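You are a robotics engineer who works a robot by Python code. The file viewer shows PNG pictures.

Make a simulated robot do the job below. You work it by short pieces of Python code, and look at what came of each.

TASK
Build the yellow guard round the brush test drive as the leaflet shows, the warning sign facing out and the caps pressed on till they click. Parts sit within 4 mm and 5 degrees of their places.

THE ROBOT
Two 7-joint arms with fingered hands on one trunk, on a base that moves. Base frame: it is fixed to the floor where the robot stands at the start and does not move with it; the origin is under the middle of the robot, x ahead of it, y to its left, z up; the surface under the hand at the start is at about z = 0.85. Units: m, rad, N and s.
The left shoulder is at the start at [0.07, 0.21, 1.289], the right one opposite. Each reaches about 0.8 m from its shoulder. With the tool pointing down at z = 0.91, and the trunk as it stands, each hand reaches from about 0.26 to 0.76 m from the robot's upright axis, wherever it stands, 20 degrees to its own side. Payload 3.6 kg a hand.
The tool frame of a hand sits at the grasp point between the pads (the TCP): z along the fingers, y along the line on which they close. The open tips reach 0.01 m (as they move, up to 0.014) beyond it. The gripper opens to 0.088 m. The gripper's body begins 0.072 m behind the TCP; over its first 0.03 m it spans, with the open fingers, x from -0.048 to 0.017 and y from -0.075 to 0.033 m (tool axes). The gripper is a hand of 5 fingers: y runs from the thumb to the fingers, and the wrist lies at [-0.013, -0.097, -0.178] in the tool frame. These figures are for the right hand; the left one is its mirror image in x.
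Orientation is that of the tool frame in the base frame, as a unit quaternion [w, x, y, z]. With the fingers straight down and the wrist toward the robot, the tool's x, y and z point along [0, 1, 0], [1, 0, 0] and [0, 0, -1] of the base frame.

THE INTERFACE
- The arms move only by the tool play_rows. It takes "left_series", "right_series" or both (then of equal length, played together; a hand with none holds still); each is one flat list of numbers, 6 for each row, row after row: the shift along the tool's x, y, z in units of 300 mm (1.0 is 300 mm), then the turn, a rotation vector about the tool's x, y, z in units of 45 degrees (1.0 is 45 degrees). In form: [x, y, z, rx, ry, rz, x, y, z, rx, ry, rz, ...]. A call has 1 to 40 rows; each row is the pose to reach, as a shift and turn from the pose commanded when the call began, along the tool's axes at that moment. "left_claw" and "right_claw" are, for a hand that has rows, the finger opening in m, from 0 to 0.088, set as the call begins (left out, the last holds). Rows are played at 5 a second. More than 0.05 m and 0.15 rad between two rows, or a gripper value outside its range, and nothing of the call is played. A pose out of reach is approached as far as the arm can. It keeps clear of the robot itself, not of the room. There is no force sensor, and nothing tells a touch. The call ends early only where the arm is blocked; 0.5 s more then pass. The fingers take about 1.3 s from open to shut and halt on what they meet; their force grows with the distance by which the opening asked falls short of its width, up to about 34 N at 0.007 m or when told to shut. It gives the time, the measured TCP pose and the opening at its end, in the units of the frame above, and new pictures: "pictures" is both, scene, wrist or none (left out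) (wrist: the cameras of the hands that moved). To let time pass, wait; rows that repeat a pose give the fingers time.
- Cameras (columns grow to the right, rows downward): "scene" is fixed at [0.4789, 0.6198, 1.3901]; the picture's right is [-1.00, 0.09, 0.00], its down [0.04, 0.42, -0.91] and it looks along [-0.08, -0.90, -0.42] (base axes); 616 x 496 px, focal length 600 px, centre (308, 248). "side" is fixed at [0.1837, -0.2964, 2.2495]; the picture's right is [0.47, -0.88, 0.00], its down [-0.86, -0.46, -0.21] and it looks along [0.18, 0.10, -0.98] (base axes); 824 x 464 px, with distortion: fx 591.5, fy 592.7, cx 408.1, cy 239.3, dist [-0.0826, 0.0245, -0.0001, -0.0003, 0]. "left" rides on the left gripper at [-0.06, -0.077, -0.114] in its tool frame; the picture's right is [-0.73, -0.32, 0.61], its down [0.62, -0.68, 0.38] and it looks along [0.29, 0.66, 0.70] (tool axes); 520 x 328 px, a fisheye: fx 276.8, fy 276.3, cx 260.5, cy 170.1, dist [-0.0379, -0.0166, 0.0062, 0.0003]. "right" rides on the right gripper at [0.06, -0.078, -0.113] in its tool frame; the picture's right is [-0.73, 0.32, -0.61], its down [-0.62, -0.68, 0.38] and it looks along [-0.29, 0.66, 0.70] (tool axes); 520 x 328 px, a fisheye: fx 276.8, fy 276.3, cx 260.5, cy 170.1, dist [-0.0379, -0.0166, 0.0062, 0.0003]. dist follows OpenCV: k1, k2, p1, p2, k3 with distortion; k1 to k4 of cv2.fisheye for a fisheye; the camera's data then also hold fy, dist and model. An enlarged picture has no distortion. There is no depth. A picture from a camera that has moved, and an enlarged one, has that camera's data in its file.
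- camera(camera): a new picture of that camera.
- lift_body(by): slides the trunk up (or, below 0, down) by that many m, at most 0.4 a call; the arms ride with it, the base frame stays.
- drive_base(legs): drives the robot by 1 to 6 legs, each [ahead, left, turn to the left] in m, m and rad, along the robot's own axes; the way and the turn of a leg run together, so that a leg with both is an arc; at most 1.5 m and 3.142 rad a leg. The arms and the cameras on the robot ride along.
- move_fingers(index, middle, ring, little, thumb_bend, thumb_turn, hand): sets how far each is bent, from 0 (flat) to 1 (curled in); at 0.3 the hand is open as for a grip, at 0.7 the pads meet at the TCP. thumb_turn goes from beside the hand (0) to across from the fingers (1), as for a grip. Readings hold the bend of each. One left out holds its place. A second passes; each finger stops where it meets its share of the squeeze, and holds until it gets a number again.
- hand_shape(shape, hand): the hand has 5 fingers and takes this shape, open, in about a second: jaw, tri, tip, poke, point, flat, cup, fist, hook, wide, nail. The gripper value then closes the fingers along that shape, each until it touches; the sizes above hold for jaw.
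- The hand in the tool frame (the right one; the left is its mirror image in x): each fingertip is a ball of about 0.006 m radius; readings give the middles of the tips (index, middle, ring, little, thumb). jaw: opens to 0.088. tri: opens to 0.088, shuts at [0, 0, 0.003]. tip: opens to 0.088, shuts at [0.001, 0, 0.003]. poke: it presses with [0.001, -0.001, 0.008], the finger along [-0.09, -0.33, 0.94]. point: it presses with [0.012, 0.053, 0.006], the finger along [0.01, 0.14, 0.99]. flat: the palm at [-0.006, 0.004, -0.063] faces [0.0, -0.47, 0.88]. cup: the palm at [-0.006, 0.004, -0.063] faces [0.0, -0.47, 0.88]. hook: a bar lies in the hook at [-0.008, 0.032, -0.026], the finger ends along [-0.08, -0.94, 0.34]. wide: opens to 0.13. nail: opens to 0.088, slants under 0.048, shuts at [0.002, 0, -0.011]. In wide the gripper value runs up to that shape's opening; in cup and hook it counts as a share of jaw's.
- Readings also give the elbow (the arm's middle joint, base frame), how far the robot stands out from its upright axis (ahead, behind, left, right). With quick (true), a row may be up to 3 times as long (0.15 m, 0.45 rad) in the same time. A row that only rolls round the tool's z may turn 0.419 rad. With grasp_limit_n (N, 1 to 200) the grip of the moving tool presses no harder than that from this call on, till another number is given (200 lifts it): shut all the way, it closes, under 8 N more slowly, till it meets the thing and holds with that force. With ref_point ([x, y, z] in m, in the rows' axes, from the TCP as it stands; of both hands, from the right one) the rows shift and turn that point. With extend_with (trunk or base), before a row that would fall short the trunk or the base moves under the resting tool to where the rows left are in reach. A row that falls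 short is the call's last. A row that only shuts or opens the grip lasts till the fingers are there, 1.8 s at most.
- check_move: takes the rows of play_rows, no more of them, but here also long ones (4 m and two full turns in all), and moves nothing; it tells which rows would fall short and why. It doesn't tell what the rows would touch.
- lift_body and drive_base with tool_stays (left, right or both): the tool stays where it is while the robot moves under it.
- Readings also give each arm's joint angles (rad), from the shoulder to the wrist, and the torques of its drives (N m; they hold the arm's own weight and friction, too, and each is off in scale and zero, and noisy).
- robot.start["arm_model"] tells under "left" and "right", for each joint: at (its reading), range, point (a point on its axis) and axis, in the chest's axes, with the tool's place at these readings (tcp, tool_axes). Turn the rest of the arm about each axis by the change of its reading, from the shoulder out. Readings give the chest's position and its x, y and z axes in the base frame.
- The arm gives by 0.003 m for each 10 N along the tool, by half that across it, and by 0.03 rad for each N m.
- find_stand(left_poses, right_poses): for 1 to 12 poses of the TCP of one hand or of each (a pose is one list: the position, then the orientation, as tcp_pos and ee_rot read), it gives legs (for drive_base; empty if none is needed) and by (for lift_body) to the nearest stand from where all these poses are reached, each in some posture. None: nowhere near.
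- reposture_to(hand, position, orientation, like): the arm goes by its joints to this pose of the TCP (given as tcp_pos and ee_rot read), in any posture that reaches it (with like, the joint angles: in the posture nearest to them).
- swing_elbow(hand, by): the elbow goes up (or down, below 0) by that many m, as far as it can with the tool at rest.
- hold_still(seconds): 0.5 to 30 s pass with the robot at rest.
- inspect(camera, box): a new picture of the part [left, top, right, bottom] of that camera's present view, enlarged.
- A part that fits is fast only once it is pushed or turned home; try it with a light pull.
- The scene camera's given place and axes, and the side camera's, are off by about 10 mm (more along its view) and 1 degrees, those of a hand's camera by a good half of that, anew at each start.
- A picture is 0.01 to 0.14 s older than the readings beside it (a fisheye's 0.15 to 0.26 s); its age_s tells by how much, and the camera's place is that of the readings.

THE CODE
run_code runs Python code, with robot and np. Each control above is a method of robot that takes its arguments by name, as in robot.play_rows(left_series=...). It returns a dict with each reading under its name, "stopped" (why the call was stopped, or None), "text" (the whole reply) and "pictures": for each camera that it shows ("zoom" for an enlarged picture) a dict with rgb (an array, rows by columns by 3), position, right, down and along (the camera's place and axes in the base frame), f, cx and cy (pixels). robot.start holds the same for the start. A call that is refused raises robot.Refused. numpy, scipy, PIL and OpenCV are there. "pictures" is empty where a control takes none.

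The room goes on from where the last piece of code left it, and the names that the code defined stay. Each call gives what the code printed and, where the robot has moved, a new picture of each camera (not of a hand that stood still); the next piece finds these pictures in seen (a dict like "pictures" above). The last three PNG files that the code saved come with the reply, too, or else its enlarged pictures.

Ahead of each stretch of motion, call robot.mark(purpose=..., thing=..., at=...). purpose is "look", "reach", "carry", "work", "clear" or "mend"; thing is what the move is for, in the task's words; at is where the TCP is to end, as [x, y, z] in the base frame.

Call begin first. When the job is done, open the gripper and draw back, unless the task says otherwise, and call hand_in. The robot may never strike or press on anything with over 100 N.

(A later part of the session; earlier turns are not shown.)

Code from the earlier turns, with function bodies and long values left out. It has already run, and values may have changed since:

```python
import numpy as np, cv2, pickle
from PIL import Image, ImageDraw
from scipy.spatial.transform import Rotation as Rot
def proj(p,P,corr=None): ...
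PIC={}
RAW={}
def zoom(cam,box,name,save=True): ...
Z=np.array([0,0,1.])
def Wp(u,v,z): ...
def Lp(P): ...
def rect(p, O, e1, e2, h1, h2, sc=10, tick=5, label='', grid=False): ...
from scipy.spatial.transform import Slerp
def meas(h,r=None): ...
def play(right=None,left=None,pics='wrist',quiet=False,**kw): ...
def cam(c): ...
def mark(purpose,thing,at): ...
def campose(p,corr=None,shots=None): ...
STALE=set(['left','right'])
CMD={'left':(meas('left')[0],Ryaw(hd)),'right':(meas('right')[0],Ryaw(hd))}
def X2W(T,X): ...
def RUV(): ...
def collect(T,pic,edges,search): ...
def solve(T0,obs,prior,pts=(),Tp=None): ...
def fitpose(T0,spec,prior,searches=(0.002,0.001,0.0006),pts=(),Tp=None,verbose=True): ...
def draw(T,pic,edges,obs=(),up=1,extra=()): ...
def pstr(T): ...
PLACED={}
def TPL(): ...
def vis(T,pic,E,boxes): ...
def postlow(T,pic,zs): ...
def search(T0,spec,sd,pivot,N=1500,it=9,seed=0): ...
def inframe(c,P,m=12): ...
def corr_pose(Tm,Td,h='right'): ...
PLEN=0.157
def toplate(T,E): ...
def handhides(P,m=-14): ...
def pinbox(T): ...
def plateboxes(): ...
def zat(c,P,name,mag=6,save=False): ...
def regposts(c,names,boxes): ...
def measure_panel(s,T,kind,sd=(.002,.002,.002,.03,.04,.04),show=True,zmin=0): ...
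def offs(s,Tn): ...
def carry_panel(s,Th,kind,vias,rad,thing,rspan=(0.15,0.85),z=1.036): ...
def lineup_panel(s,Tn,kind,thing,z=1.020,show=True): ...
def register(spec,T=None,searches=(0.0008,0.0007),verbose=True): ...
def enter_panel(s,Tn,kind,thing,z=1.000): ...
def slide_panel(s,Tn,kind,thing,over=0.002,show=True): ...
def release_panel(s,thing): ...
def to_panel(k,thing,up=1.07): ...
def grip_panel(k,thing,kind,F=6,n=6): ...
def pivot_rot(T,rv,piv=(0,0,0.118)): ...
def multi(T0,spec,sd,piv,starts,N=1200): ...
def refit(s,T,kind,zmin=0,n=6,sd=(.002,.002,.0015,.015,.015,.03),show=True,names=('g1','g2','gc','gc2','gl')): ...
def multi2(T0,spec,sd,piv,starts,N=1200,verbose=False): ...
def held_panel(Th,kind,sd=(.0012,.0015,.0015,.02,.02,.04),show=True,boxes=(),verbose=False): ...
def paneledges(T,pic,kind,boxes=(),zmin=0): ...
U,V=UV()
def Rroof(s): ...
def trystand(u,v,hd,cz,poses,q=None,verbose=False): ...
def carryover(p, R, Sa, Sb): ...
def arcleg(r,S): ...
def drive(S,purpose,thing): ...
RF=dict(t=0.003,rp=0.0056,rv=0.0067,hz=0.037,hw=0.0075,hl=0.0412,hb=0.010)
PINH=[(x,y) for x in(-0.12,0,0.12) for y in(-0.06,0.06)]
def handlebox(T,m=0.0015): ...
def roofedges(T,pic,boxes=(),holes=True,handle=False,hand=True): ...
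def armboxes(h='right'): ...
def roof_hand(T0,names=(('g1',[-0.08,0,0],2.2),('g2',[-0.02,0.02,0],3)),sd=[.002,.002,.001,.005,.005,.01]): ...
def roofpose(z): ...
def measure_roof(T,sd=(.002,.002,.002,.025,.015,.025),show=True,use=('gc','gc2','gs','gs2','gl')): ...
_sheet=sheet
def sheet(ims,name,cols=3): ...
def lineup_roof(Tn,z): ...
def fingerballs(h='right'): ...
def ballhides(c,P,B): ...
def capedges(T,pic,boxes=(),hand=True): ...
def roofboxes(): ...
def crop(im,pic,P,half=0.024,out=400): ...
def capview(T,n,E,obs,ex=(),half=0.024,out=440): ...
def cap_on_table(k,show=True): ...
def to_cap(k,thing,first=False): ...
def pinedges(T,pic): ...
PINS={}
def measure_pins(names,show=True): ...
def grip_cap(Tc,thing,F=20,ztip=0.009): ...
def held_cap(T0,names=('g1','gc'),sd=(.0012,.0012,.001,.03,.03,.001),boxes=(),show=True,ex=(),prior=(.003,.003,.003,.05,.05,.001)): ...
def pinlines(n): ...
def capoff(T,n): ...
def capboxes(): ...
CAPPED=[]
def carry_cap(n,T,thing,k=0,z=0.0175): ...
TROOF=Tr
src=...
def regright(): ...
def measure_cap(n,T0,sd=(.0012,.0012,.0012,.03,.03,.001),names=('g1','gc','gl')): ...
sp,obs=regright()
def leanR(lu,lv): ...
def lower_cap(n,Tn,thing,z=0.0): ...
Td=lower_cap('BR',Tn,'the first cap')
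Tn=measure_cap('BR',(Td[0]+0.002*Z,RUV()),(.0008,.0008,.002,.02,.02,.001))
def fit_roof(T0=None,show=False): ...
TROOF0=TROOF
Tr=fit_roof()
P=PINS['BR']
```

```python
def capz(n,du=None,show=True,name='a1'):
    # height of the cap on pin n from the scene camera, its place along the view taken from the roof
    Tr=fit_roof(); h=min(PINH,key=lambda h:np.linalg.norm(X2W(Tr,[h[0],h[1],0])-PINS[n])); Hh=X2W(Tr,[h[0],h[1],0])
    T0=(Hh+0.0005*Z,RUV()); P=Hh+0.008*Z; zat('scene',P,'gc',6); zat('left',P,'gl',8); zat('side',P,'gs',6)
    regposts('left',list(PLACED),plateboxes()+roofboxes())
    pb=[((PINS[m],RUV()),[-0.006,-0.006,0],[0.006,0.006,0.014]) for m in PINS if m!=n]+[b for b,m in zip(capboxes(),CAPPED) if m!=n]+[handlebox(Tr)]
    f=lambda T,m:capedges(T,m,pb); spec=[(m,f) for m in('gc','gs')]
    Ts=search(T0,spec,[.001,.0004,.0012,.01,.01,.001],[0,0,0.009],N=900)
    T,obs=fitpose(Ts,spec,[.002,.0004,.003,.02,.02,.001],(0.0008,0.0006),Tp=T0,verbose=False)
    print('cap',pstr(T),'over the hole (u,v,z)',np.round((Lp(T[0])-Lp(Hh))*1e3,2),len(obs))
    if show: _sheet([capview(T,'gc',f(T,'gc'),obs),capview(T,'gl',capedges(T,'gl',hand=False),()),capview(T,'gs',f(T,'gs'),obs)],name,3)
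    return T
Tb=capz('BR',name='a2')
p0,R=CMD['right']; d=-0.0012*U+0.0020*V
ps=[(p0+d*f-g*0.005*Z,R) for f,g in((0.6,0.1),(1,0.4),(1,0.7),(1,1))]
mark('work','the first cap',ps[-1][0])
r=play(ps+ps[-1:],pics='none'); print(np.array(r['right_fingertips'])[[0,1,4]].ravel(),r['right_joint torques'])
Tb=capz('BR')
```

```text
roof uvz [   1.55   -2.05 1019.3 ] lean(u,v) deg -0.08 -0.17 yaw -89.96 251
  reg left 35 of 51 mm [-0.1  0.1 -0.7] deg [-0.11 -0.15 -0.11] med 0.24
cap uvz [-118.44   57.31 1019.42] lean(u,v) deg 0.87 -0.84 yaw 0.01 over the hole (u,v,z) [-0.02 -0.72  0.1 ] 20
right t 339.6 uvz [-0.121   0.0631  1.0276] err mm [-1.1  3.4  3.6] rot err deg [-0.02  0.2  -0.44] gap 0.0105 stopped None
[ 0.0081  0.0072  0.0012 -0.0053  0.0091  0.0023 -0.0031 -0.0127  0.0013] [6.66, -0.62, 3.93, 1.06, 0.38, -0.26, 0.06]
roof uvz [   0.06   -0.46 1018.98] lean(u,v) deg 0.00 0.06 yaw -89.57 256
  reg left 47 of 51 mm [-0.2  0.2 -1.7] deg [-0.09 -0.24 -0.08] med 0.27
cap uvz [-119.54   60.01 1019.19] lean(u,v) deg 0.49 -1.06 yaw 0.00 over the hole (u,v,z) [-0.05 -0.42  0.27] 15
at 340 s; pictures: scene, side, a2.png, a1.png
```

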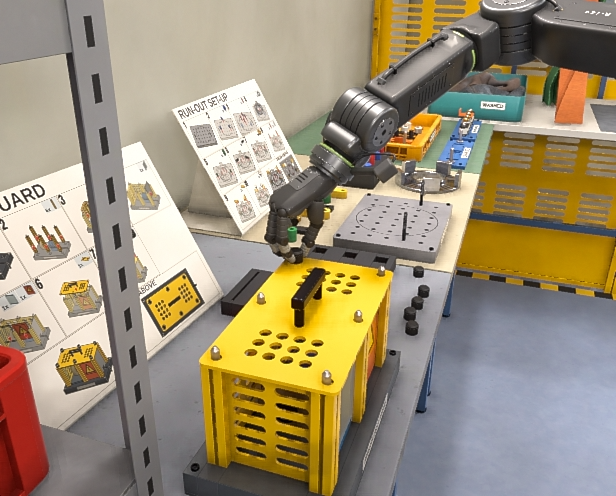

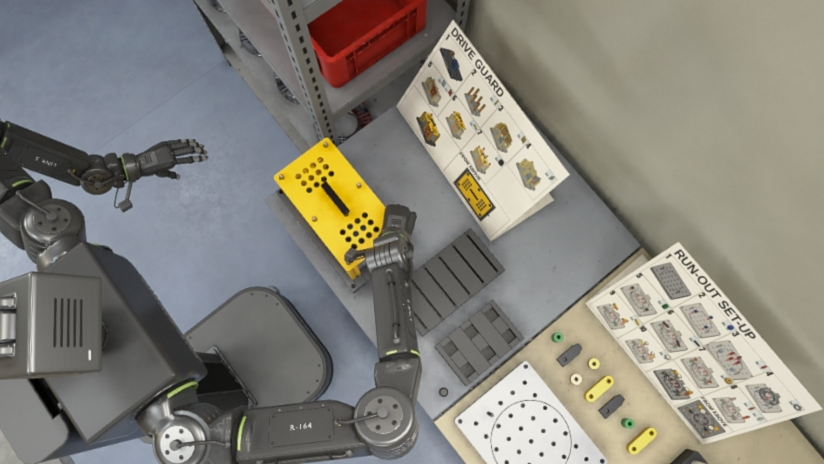

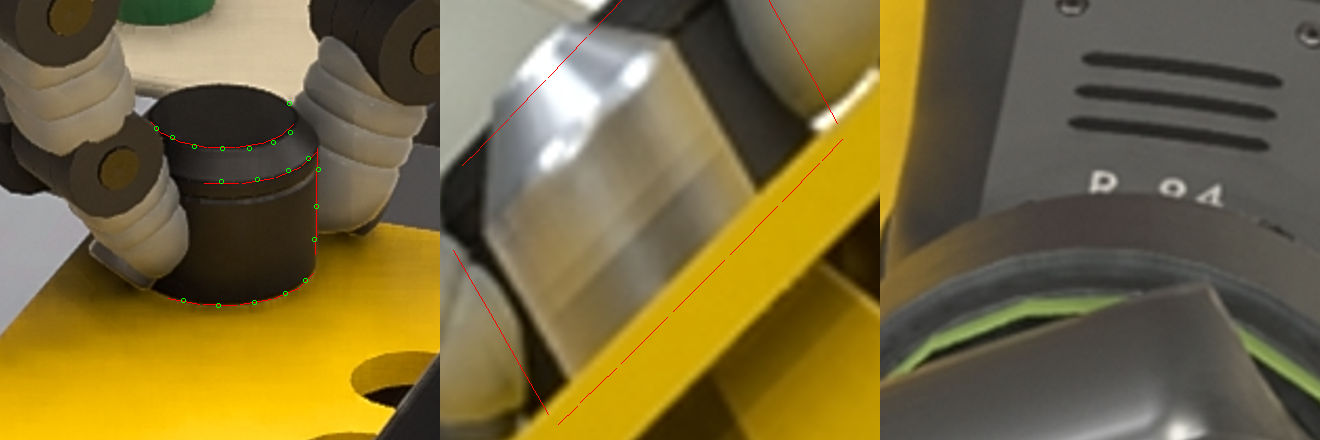

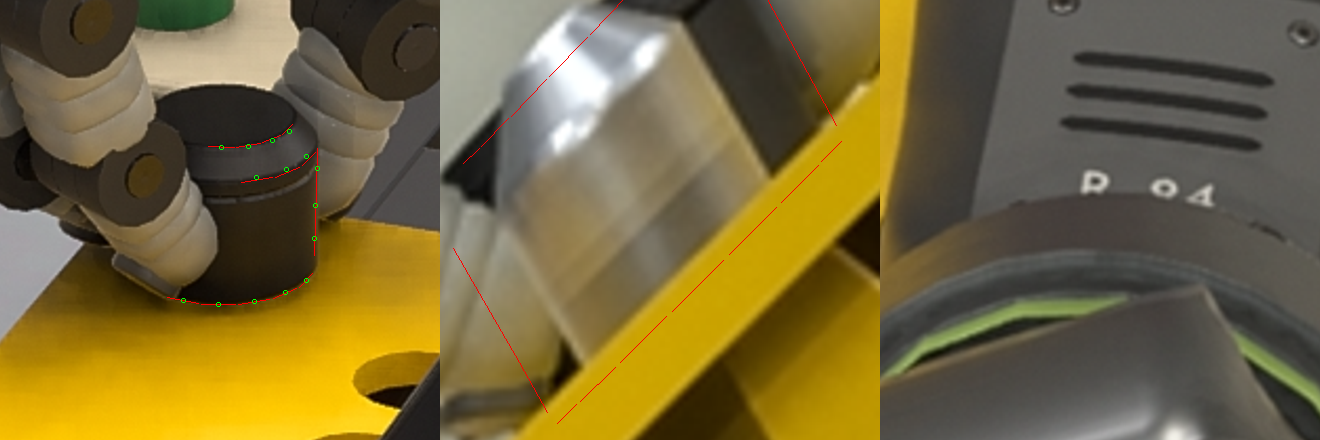

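```python
p0,R=CMD['right']
ps=[(p0+z*Z,R) for z in(0.003,0.005,0.0055,0.0065,0.0078,0.0088)]
mark('work','the first cap',ps[-1][0])
r=play(ps+ps[-1:],pics='none',right_claw=0.0,grasp_limit_n=2); print(np.array(r['right_fingertips'])[[0,1,4]].ravel(),r['right_joint torques'])
Tb=capz('BR')
```

```text
right t 341.4 uvz [-0.1204  0.0632  1.0313] err mm [-0.5  3.5 -1.5] rot err deg [ 0.36  0.03 -0.28] gap 0.0142 stopped None
[ 0.0072  0.0098  0.0035 -0.0067  0.0098  0.0029 -0.0015 -0.0166  0.0019] [11.86, -0.47, 10.15, -0.78, 0.09, 0.97, 0.05]
roof uvz [  -0.43   -1.05 1018.9 ] lean(u,v) deg -0.02 0.07 yaw -89.90 255
  reg left 48 of 51 mm [ 0.5  1.3 -0.6] deg [-0.36  0.08  0.05] med 0.31
cap uvz [-120.29   59.55 1019.36] lean(u,v) deg -0.25 -0.11 yaw -0.00 over the hole (u,v,z) [0.04 0.39 0.57] 22
at 341 s; pictures: scene, right, side, a1.png
```

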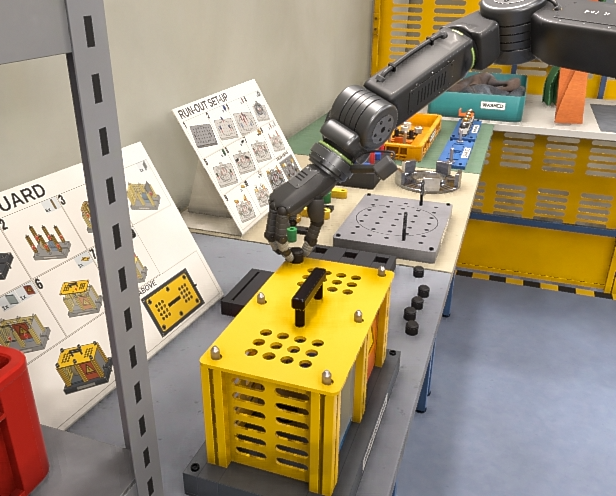

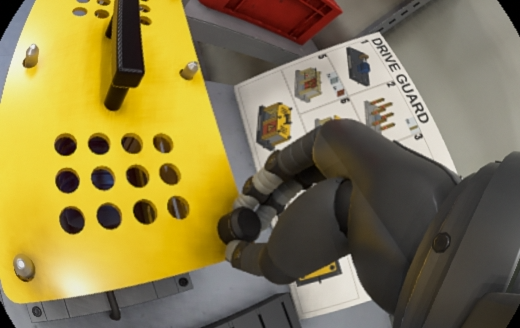

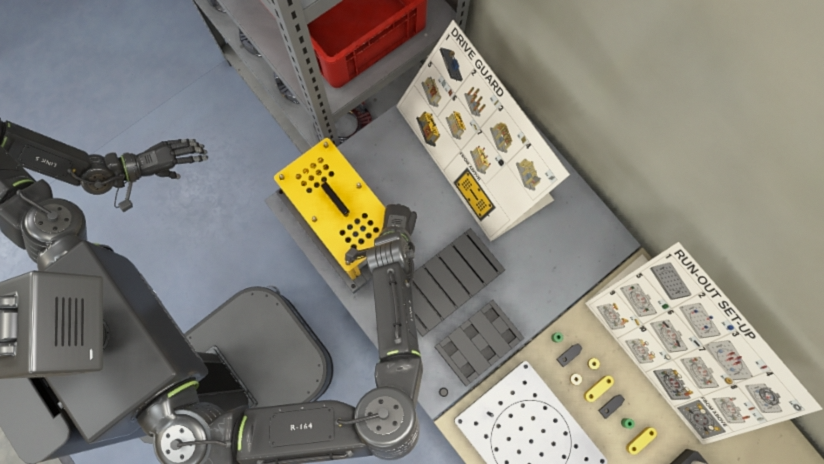

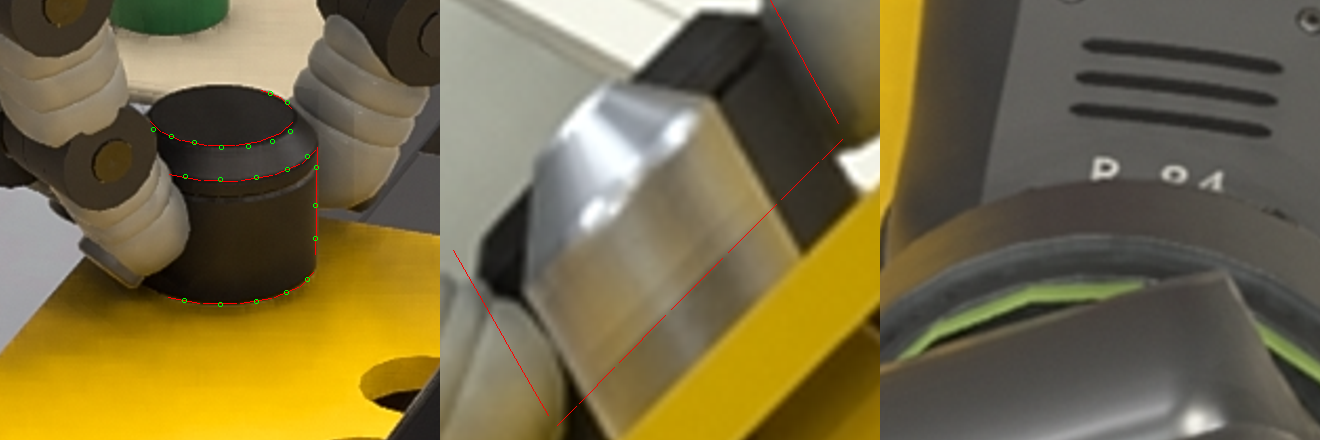

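```python
p0,R=CMD['right']
ps=[(p0+z*Z,R) for z in(0.001,0.0022,0.0033)]
mark('work','the first cap',ps[-1][0])
r=play(ps+ps[-1:],pics='none'); print(np.array(r['right_fingertips'])[[0,1,4]].ravel(),r['right_joint torques'])
Tb=capz('BR')
```

```text
right t 342.4 uvz [-0.1211  0.0641  1.0349] err mm [-1.2  4.4 -1.2] rot err deg [ 0.36  0.03 -0.28] gap 0.0122 stopped None
[ 0.0073  0.0108  0.003  -0.0067  0.0098  0.0029 -0.001  -0.0158  0.0024] [12.2, -0.06, 10.72, -0.9, 0.14, 0.99, 0.04]
roof uvz [  -0.04   -1.13 1018.96] lean(u,v) deg -0.01 0.04 yaw -89.90 255
  reg left 47 of 51 mm [-0.1  0.1 -1.3] deg [-0.1  -0.22 -0.08] med 0.24
cap uvz [-119.97   59.3  1019.41] lean(u,v) deg 0.02 -0.16 yaw 0.00 over the hole (u,v,z) [-0.03  0.22  0.51] 26
at 342 s; pictures: scene, right, side, a1.png
```

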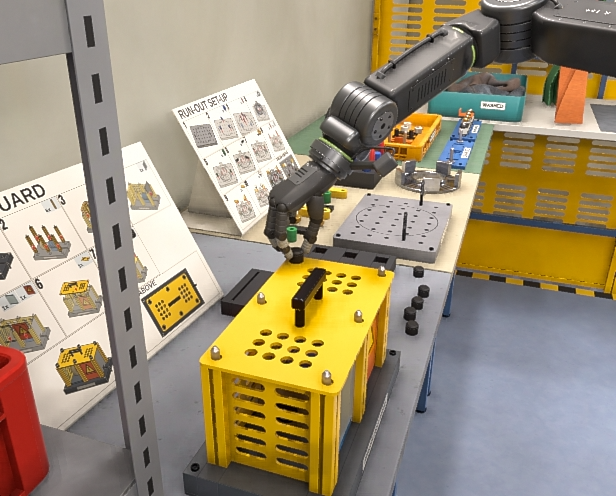

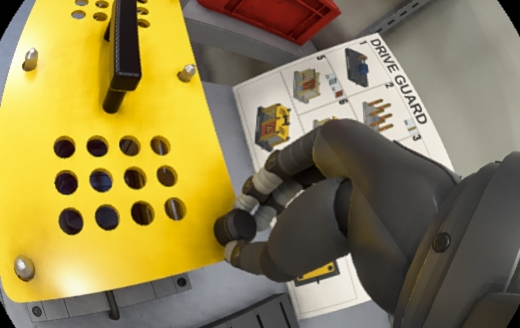

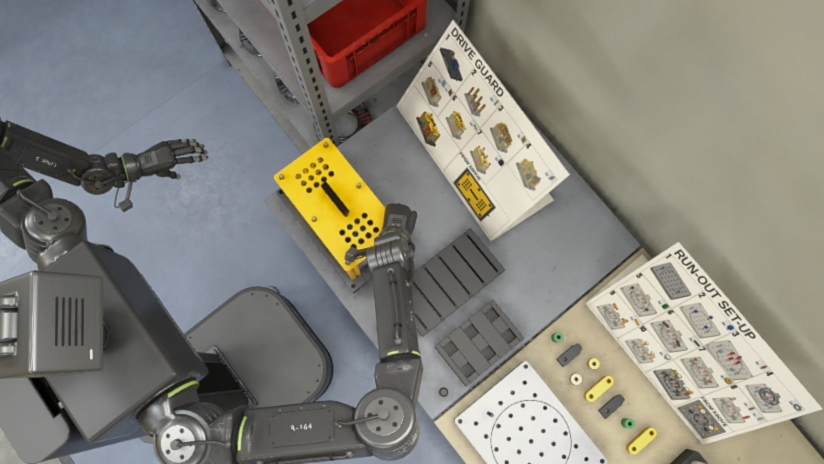

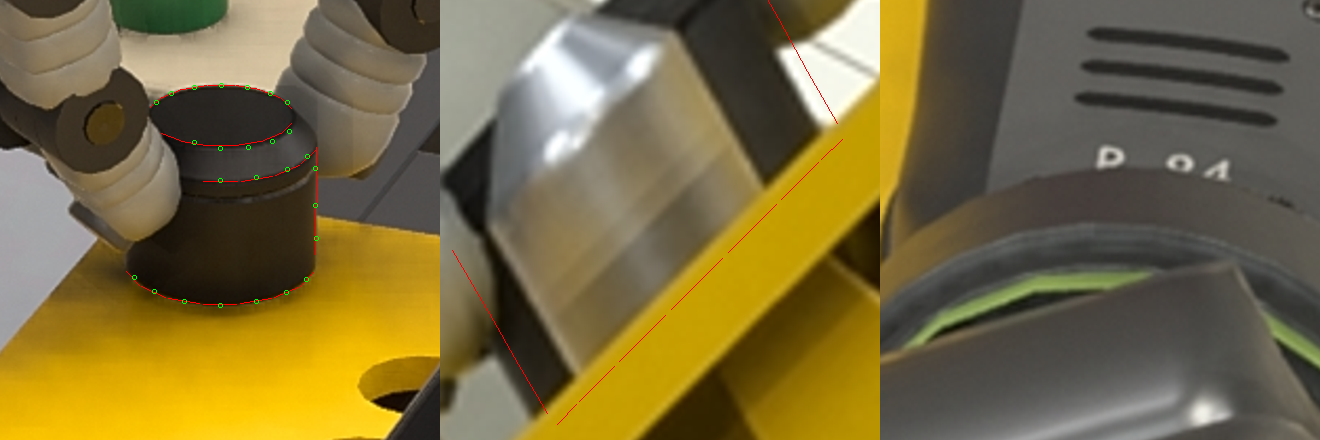

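```python
def release_cap(n,thing):
    p,R=CMD['right']; p=p+0.001*Z; mark('clear',thing,p)
    r=play([(p,R)],pics='none',right_claw=0.032,quiet=True); print('gap',r['right_finger_gap'])
    if n not in CAPPED: CAPPED.append(n)
def update_top():
    global TROOF
    TROOF=fit_roof(); measure_pins([n for n in PINS if n not in CAPPED])
_pinedges=pinedges
def pinedges(T,pic): return [(np.array(a)*[1.075,1.075,1],np.array(b)*[1.075,1.075,1],o) for a,b,o in _pinedges(T,pic)]
release_cap('BR','the first cap')
Tc=to_cap(1,'the second cap')
update_top(); Tb=capz('BR',name='a3')
```

```text
gap 0.0175
right t 346.8 uvz [-0.2604 -0.0879  0.8837] err mm [-0.6  0.7 -1.4] rot err deg [ 0.11  0.02 -0.48] gap 0.0306 stopped None
14 [1.326, 1.169, -2.089, 1.991, 0.703, -0.351, 0.572]
  fit n 29 med 0.77 out 4 sd mm [0.16 0.04 0.27] deg [0.11 0.11 0.11]
cap by hand camera uvz [-260.06  -88.39  852.24] lean(u,v) deg 0.04 0.03 yaw 0.00
tips in cap frame (u,v,z) [ 20.6  11.   26.9   9.9  21.5  28.5 -16.8 -15.7  28.3]
roof uvz [  -0.41   -0.52 1018.97] lean(u,v) deg -0.02 -0.01 yaw -89.68 339
BL [ 120.1   59.8 1018.8] 10; BM [   0.4   60.1 1018.7] 9; FL [ 119.8  -60.  1018.7] 10; FM [  -0.   -60.1 1018.7] 10; FR [-119.5  -60.  1018.7] 10; 
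roof uvz [  -0.42   -0.49 1018.94] lean(u,v) deg -0.02 -0.02 yaw -89.68 345
  reg left 57 of 64 mm [-0.2  1.2 -0.4] deg [-0.45  0.25  0.04] med 0.3
cap uvz [-119.08   59.82 1019.95] lean(u,v) deg -0.13 -0.04 yaw -0.00 over the hole (u,v,z) [ 1.01 -0.36  1.04] 67
at 347 s; pictures: scene, right, side, a1.png, a2.png, a3.png
```

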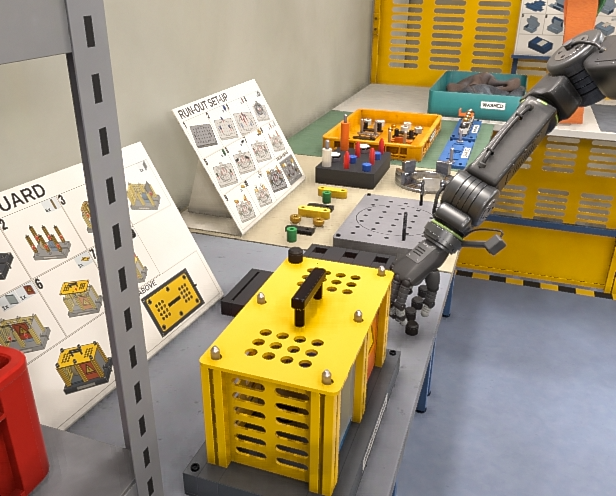

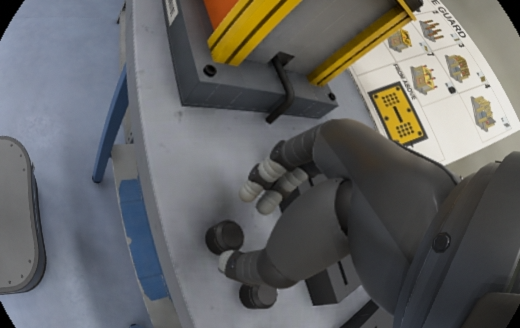

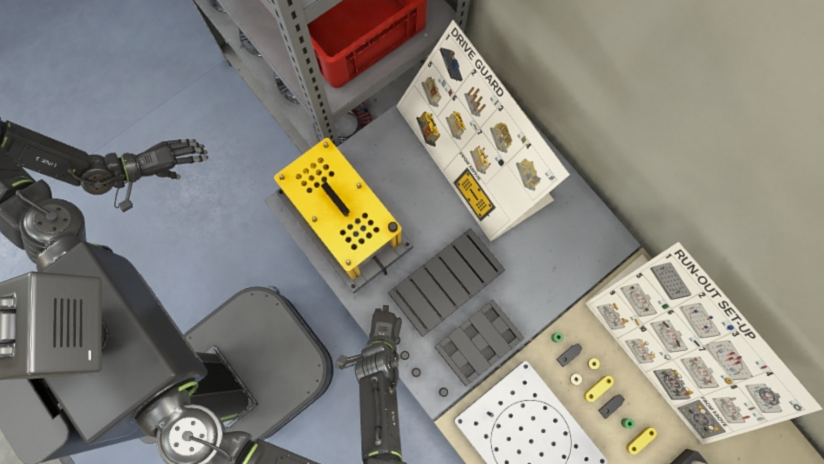

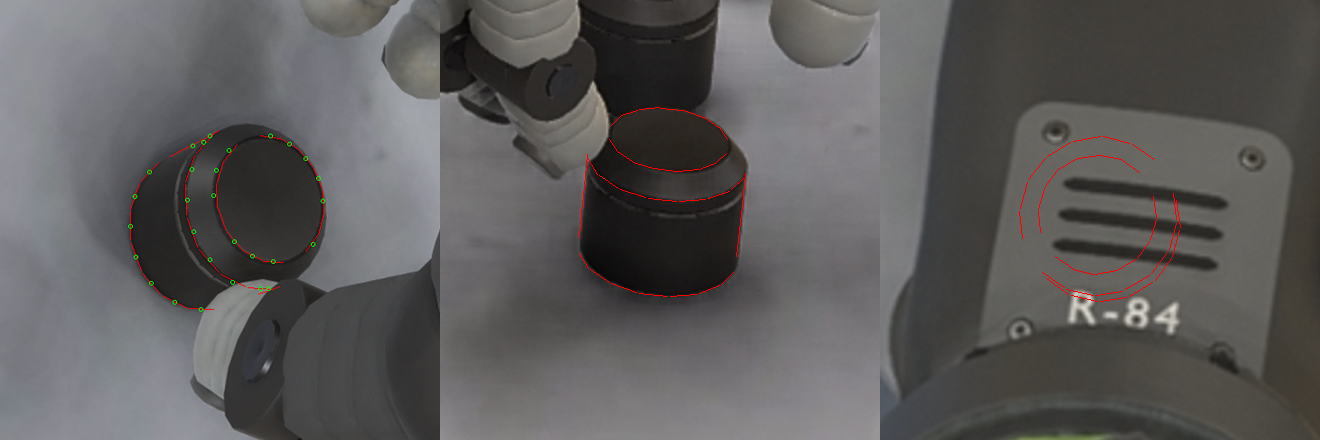

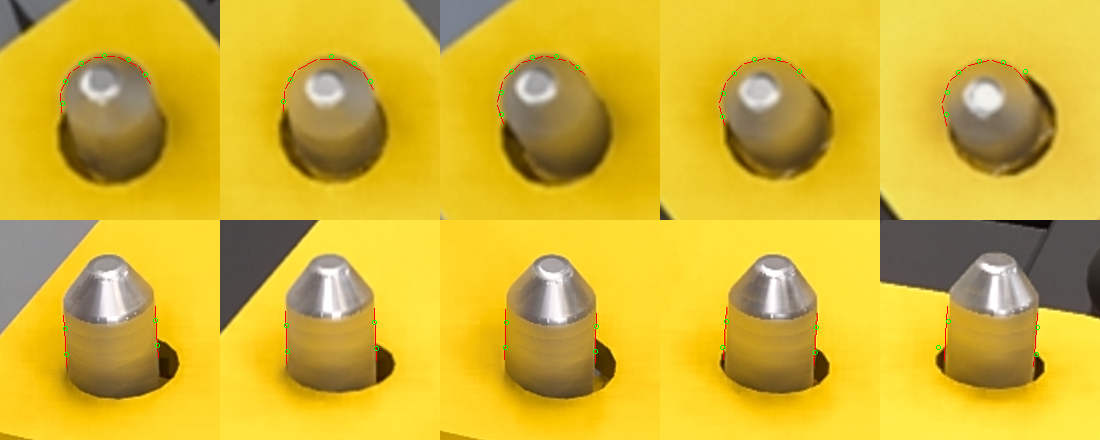

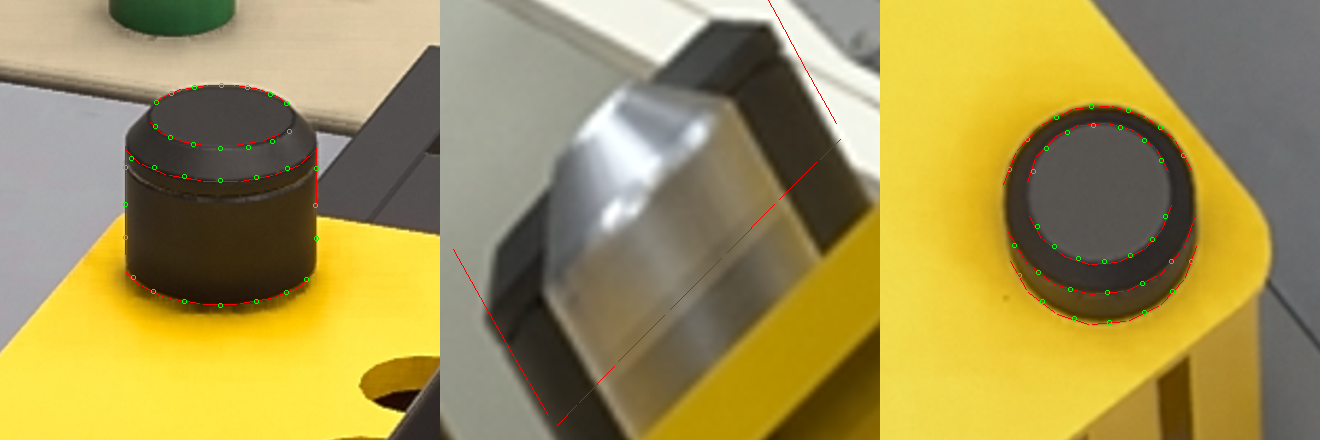

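```python
T=grip_cap(Tc,'the second cap',F=10,ztip=0.0105)
```

```text
right t 348.2 uvz [-0.2582 -0.0896  0.8661] err mm [ 1.4 -0.2 -1. ] rot err deg [ 0.11  0.02 -0.48] gap 0.0306 stopped None
right t 350.2 uvz [-0.2583 -0.0895  0.8661] err mm [ 1.3 -0.  -1. ] rot err deg [ 0.11  0.02 -0.48] gap 0.0129 stopped None
[ 0.0064  0.012   0.0033 -0.0087  0.0142  0.0033 -0.0011 -0.012   0.003 ]
  fit n 25 med 1.4 out 7 sd mm [0.1  0.08 0.17] deg [0.47 0.47 0.06]
cap uvz [-258.68  -86.5   854.87] lean(u,v) deg 2.51 -2.54 yaw 0.06
tips in cap frame (u,v,z) [ 13.4   1.1   7.9   4.2  13.2   7.9  -8.8 -10.8   8.2]
at 350 s; pictures: scene, right, side, a1.png
```

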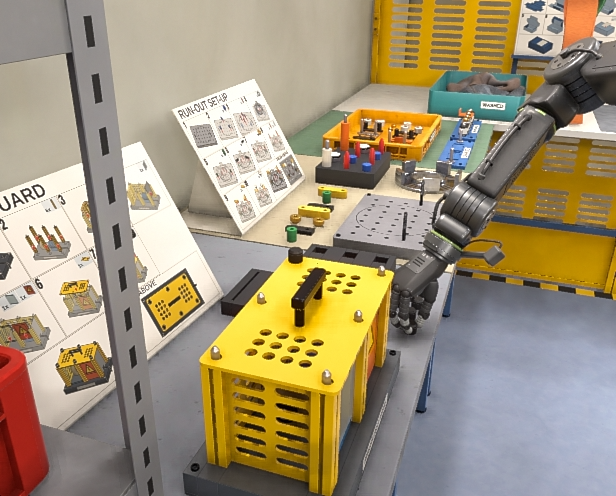

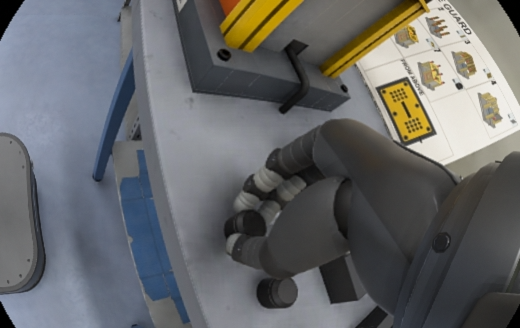

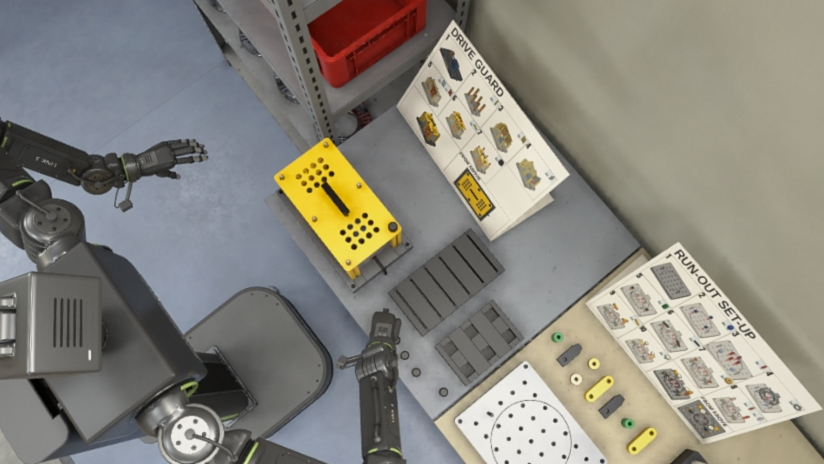

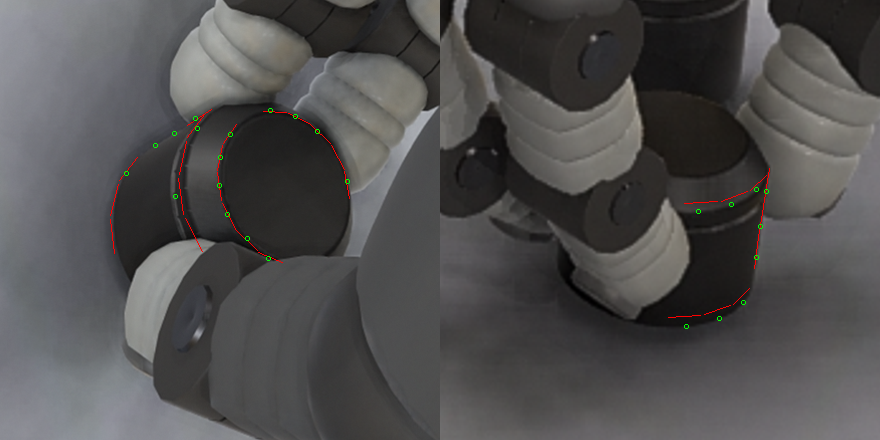

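```python
src='''
def regleft(verbose=True):
    sp=[]; bx=plateboxes()
    for n in('FL','FM','FR','BL'):
        T=PLACED[n]; ob=[b for b in bx if not(b[0] is T and b[1][2]<0)]
        for tag,z,zs in(('t',PLEN-0.01,(.125,.14,.154)),('f',0.04,(.03,.045,.06))):
            P=X2W(T,[0,0,z])
            if not inframe('left',P,-5): continue
            nm='rl'+tag+n; zat('left',P,nm,8)
            E=toplate(T,vis(T,nm,postlow(T,nm,list(zs)),ob))
            if tag=='t':
                c=TROOF[1].T@(campose(PIC[nm])[1]-TROOF[0]); x0=(TROOF[1].T@(P-TROOF[0]))[0]
                if n!='BL':
                    Er=[([a,-0.075,zz],[a+0.008,-0.075,zz],dict(parts=1)) for a in np.arange(-0.126,0.119,0.012) if 0.013<abs(a+0.004-x0)<0.045 for zz in(0,-0.004)]
                    E+=toplate(TROOF,Er)
            H,W_=PIC[nm]['rgb'].shape[:2]
            E=[e for e in E if all(4<u<W_-4 and 4<v<H-4 for u,v in proj(PIC[nm],X2W(TPL(),[e[0],e[1]])))]
            sp.append((nm,E))
    obs=register(sp,searches=(0.002,0.001,0.0007),verbose=verbose); return sp,obs
def measure_cap(n,T0,sd=(.0012,.0012,.0012,.03,.03,.001),names=('g1','gc','gl')):
    regleft(); regright()
    pb=[((PINS[m],RUV()),[-0.0045,-0.0045,0],[0.0045,0.0045,0.012]) for m in PINS if m!=n]
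    T=held_cap(T0,names,sd,roofboxes()+pb+[b for b,m in zip(capboxes(),CAPPED) if m!=n],True,pinlines(n)); capoff(T,n); return T
'''
open('/workdir/cap5.py','w').write(src); exec(src)
RF['t']=0.004
for n in PINS: PINS[n][2]=1.019
T=(Wp(-0.2587,-0.0872,0.8535),RUV())
Tn=carry_cap('FR',T,'the second cap',k=0)
sp,obs=regleft(); sheet([draw(TPL(),n,E,obs) for n,E in sp[:6]],'a2')
```

```text
right t 353.5 uvz [-0.1185 -0.0612  1.0498] err mm [0.1 2.1 0.7] rot err deg [ 0.25 -0.07 -0.48] gap 0.0136 stopped None
13 [ 0.0064  0.012   0.0033 -0.0068  0.0142  0.0026  0.0001 -0.0122  0.0026] [9.24, -0.48, 8.77, -0.35, -0.03, 0.5, -0.02]
  reg left 72 of 72 mm [-0.8  0.2 -1. ] deg [-0.08 -0.13 -0.04] med 0.29
  reg right 200 of 212 mm [-0.1  1.3 -0.5] deg [ 0.06 -0.17  0.02] med 0.4
  fit n 43 med 0.71 out 5 sd mm [0.07 0.07 0.05] deg [0.35 0.33 0.06]
cap uvz [-119.37  -58.67 1037.16] lean(u,v) deg 4.89 -2.38 yaw 0.11
tips in cap frame (u,v,z) [ 13.8   1.6   9.3   6.   12.4  10.   -7.6 -11.3  10.1]
  cap bottom minus pin foot (u,v,z) mm [ 0.17  1.35 18.16]  top [ 1.68  0.61 35.78]
  reg left 72 of 72 mm [-0.9  0.2 -1. ] deg [-0.08 -0.13 -0.03] med 0.3
at 354 s; pictures: scene, right, side, a1.png, a2.png
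```

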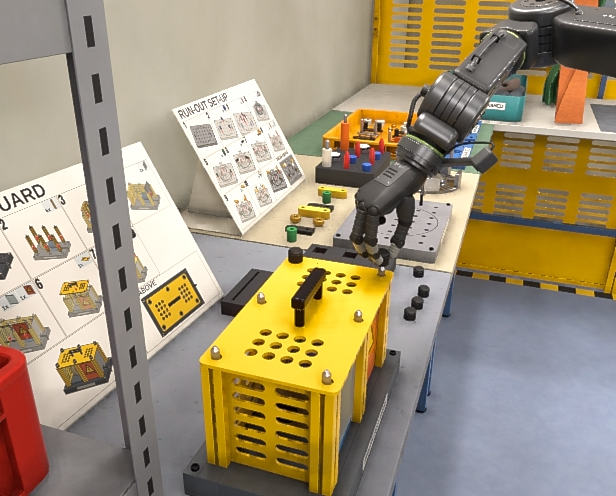

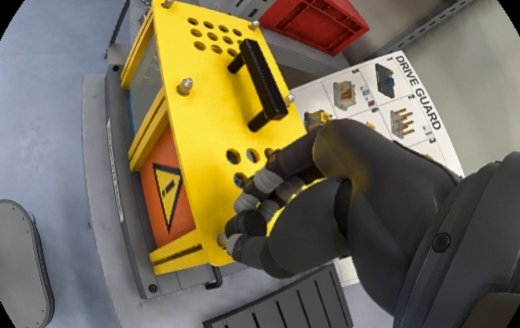

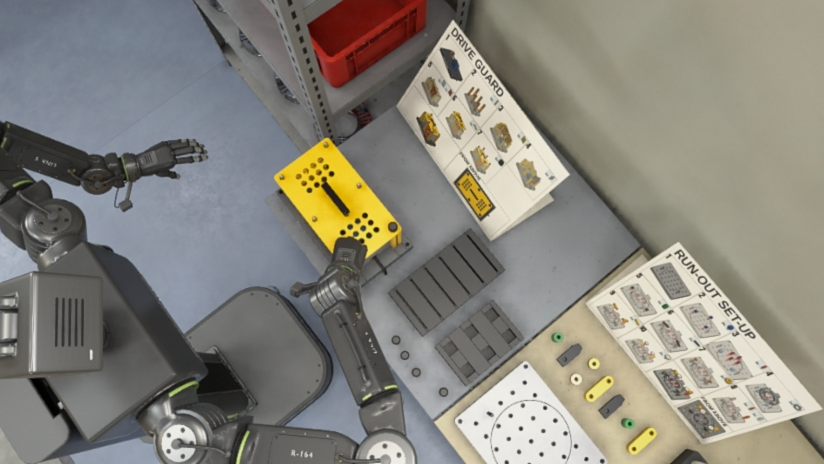

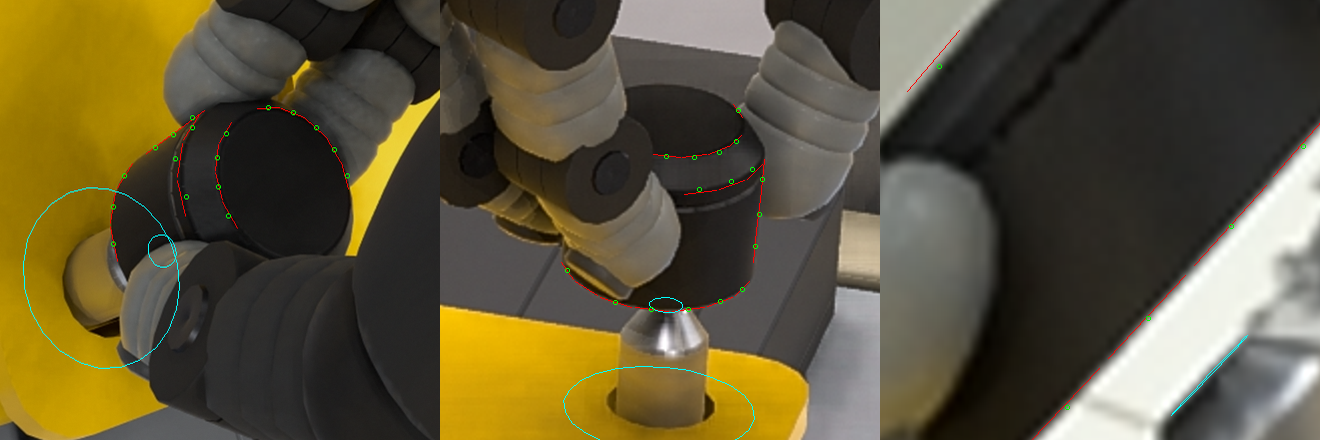

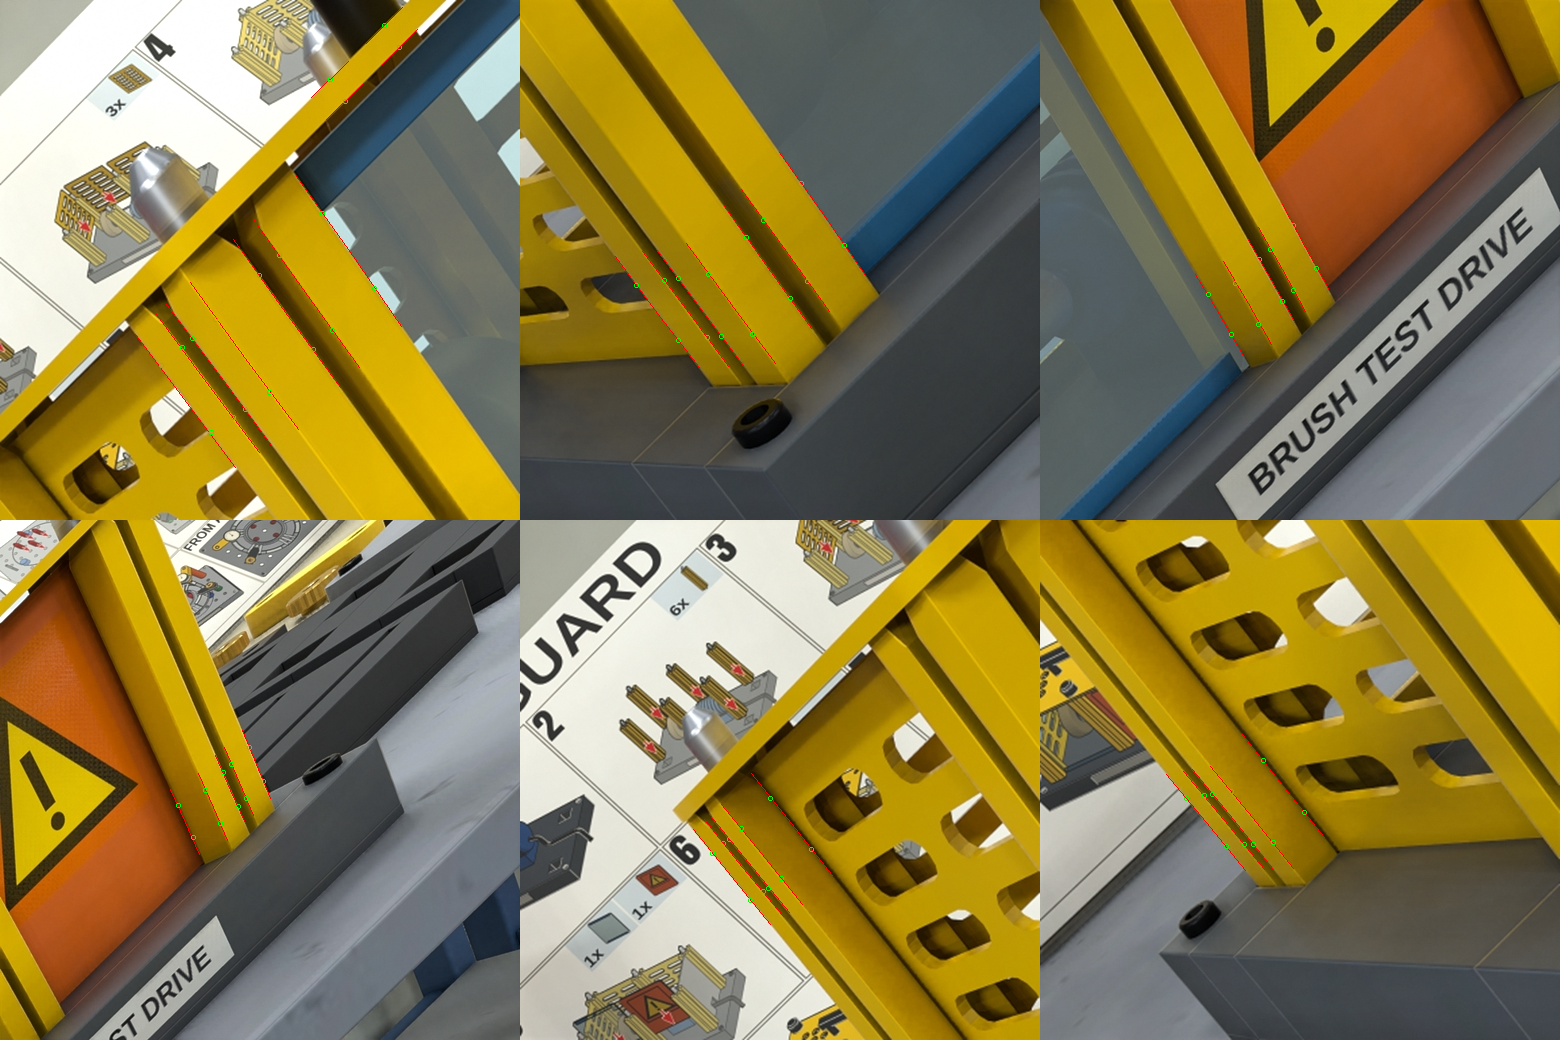

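```python
_capview=capview
def capview(T,n,E,obs,ex=(),half=0.024,out=440):
    if PIC[n]['cam']=='left':
        p=PIC[n]; P=X2W(T,[0,0,0.005]); d=campose(p)[1]-P; d[2]=0; d/=np.linalg.norm(d); e=np.cross(Z,d); sc=out/(2e3*half)
        im=rect(n,P,e,Z,half*1e3,half*1e3,sc=sc); dr=ImageDraw.Draw(im); c=campose(p)[1]
        def px(X):
            w=X-c; Y=c+w*((P-c)@d)/(w@d); return (out/2+(Y-P)@e*1e3*sc,out/2-(Y-P)[2]*1e3*sc)
        for ed in E: dr.line([px(X2W(T,ed[0])),px(X2W(T,ed[1]))],fill='red')
        for s in ex: dr.line([px(X) for X in s],fill='cyan')
        return im
    return _capview(T,n,E,obs,ex,half,out)
_zat2=zat
def zat(c,P,name,mag=6,save=False):
    if c=='left' and name=='gl':
        if c in STALE: cam(c); STALE.discard(c)
        u,v=proj(RAW[c],np.array(P,float)); w=36; v=max(v,-w+22)
        return zoom(c,[u-w,max(0,v-w),u+w,v+w+12*(v<w)],name,save)
    return _zat2(c,P,name,mag,save)
Td=lower_cap('FR',Tn,'the second cap',z=0.003)
Tn=measure_cap('FR',(Td[0]+0.001*Z,RUV()),(.001,.001,.0015,.02,.02,.001),names=('gc','gl'))
Tr=fit_roof()
```

```text
right t 355.5 uvz [-0.1208 -0.062   1.0336] err mm [-1.   2.2 -0.5] rot err deg [ 0.33  0.03 -0.34] gap 0.0148 stopped None
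[ 0.0072  0.0111  0.0029 -0.0068  0.0142  0.0026 -0.0011 -0.0122  0.0027] [9.03, -0.22, 8.63, -0.1, 0.03, 0.53, 0.03]
  reg left 72 of 72 mm [-1.   0.2 -0.8] deg [-0.08 -0.11 -0.05] med 0.32
  reg right 112 of 133 mm [-0.4  0.2 -0.5] deg [ 0.1 -0.1  0. ] med 0.26
  fit n 13 med 0.88 out 3 sd mm [0.43 2.19 1.18] deg [0.96 0.65 0.06]
cap uvz [-119.97  -61.07 1023.14] lean(u,v) deg 2.66 0.74 yaw -0.02
tips in cap frame (u,v,z) [ 12.3   1.8   8.6   4.5  13.8   7.6 -10.   -9.    7.3]
  cap bottom minus pin foot (u,v,z) mm [-0.42 -1.06  4.14]  top [ 0.4  -0.83 21.82]
roof uvz [  -0.42   -0.5  1019.12] lean(u,v) deg -0.04 -0.10 yaw -89.68 294
at 356 s; pictures: scene, right, side, a1.png
```

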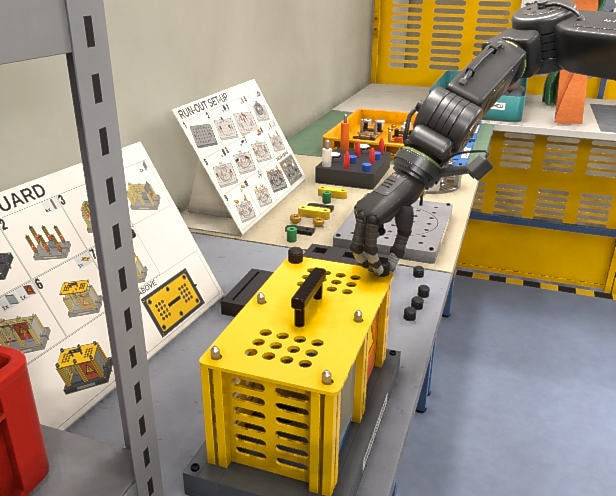

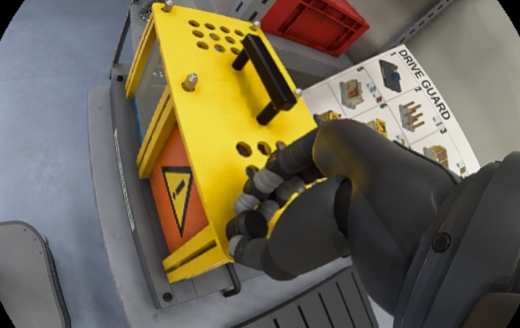

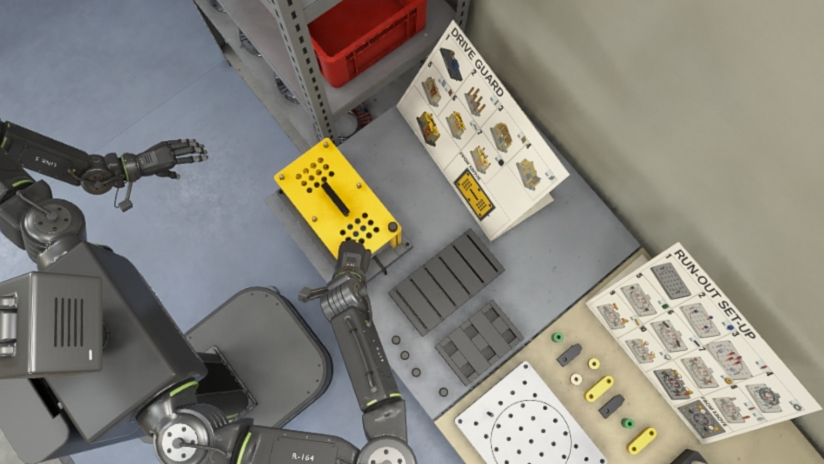

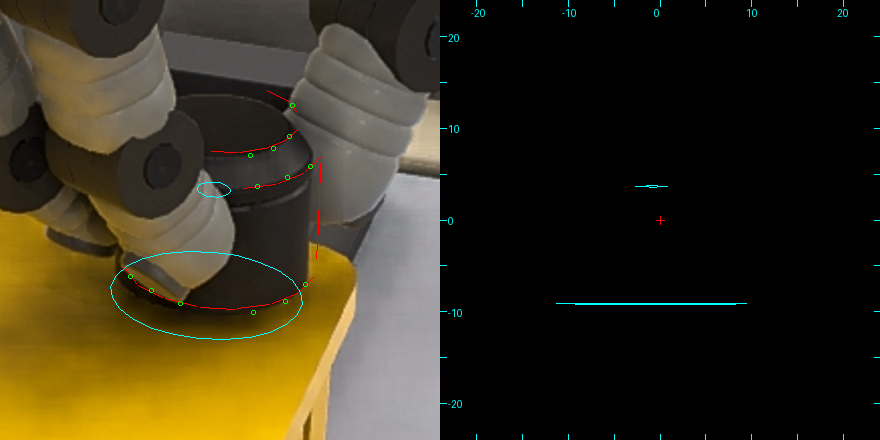

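```python
def zat(c,P,name,mag=6,save=False): return _zat2(c,P,name,5 if(c=='left' and name=='gl') else mag,save)
def capgap(n,name='a1',show=True):
    Tr=fit_roof(); h=min(PINH,key=lambda h:np.linalg.norm(X2W(Tr,[h[0],h[1],0])-PINS[n])); Hh=X2W(Tr,[h[0],h[1],0]); H0=X2W(TROOF,[h[0],h[1],0])
    P0=PINS[n]+(Hh-H0); P0[2]=Hh[2]; regleft(False); P=P0+0.008*Z; zat('scene',P,'gc',6); zat('left',P,'gl',8); zat('side',P,'gs',6)
    pb=[((PINS[m],RUV()),[-0.006,-0.006,0],[0.006,0.006,0.014]) for m in PINS if m!=n]+[b for b,m in zip(capboxes(),CAPPED) if m!=n]+[handlebox(Tr)]
    f=lambda T,m:capedges(T,m,pb); spec=[(m,f) for m in('gc','gs')]; best=None
    for z0 in(0.0005,0.0015,0.003):
        T0=(P0+z0*Z,RUV()); Ts=search(T0,spec,[.0007,.0003,.0007,.01,.01,.001],[0,0,0.009],N=600)
        for sr in(0.0008,0.0006):
            obs=[o for m,ed in spec for o in collect(Ts,m,ed(Ts,m),sr)]; Ts,r,_=solve(Ts,obs,[.002,.0003,.003,.02,.02,.001],Tp=T0)
        sc=np.sum(1/(1+(r/1.5)**2))
        if best is None or sc>best[0]: best=(sc,Ts,obs)
    _,T,obs=best
    print('cap',pstr(T),'over the pin foot (u,v,z)',np.round((Lp(T[0])-Lp(P0))*1e3,2),len(obs),'roof shift',np.round((Lp(Hh)-Lp(H0))*1e3,1))
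    if show: _sheet([capview(T,'gc',f(T,'gc'),obs),capview(T,'gl',[],(),half=0.018),capview(T,'gs',f(T,'gs'),obs)],name,3)
    return T
Tb=capgap('FR','a2')
p0,R=CMD['right']
ps=[(p0-z*Z,R) for z in(0.001,0.002,0.003)]
mark('work','the second cap',ps[-1][0])
r=play(ps+ps[-1:],pics='none'); print(np.array(r['right_fingertips'])[[0,1,4]].ravel(),r['right_joint torques'])
Tb=capgap('FR')
```

```text
roof uvz [  -0.42   -0.5  1019.12] lean(u,v) deg -0.04 -0.10 yaw -89.68 294
cap uvz [-119.59  -60.16 1021.96] lean(u,v) deg 0.39 0.39 yaw -0.00 over the pin foot (u,v,z) [-0.04 -0.17  3.03] 16 roof shift [-0.  0.  0.]
right t 356.7 uvz [-0.1205 -0.0619  1.0325] err mm [-0.7  2.2  1.4] rot err deg [ 0.33  0.03 -0.34] gap 0.0136 stopped None
[ 0.0072  0.0111  0.0029 -0.0068  0.0142  0.0026 -0.0011 -0.0122  0.0027] [7.47, -0.29, 7.47, -0.16, -0.02, 0.16, 0.06]
roof uvz [  -0.36   -0.5  1019.11] lean(u,v) deg -0.04 -0.11 yaw -89.67 296
cap uvz [-119.53  -60.09 1020.2 ] lean(u,v) deg 0.61 -0.37 yaw 0.00 over the pin foot (u,v,z) [-0.02 -0.11  1.29] 18 roof shift [0. 0. 0.]
at 357 s; pictures: scene, side, a2.png, a1.png
```

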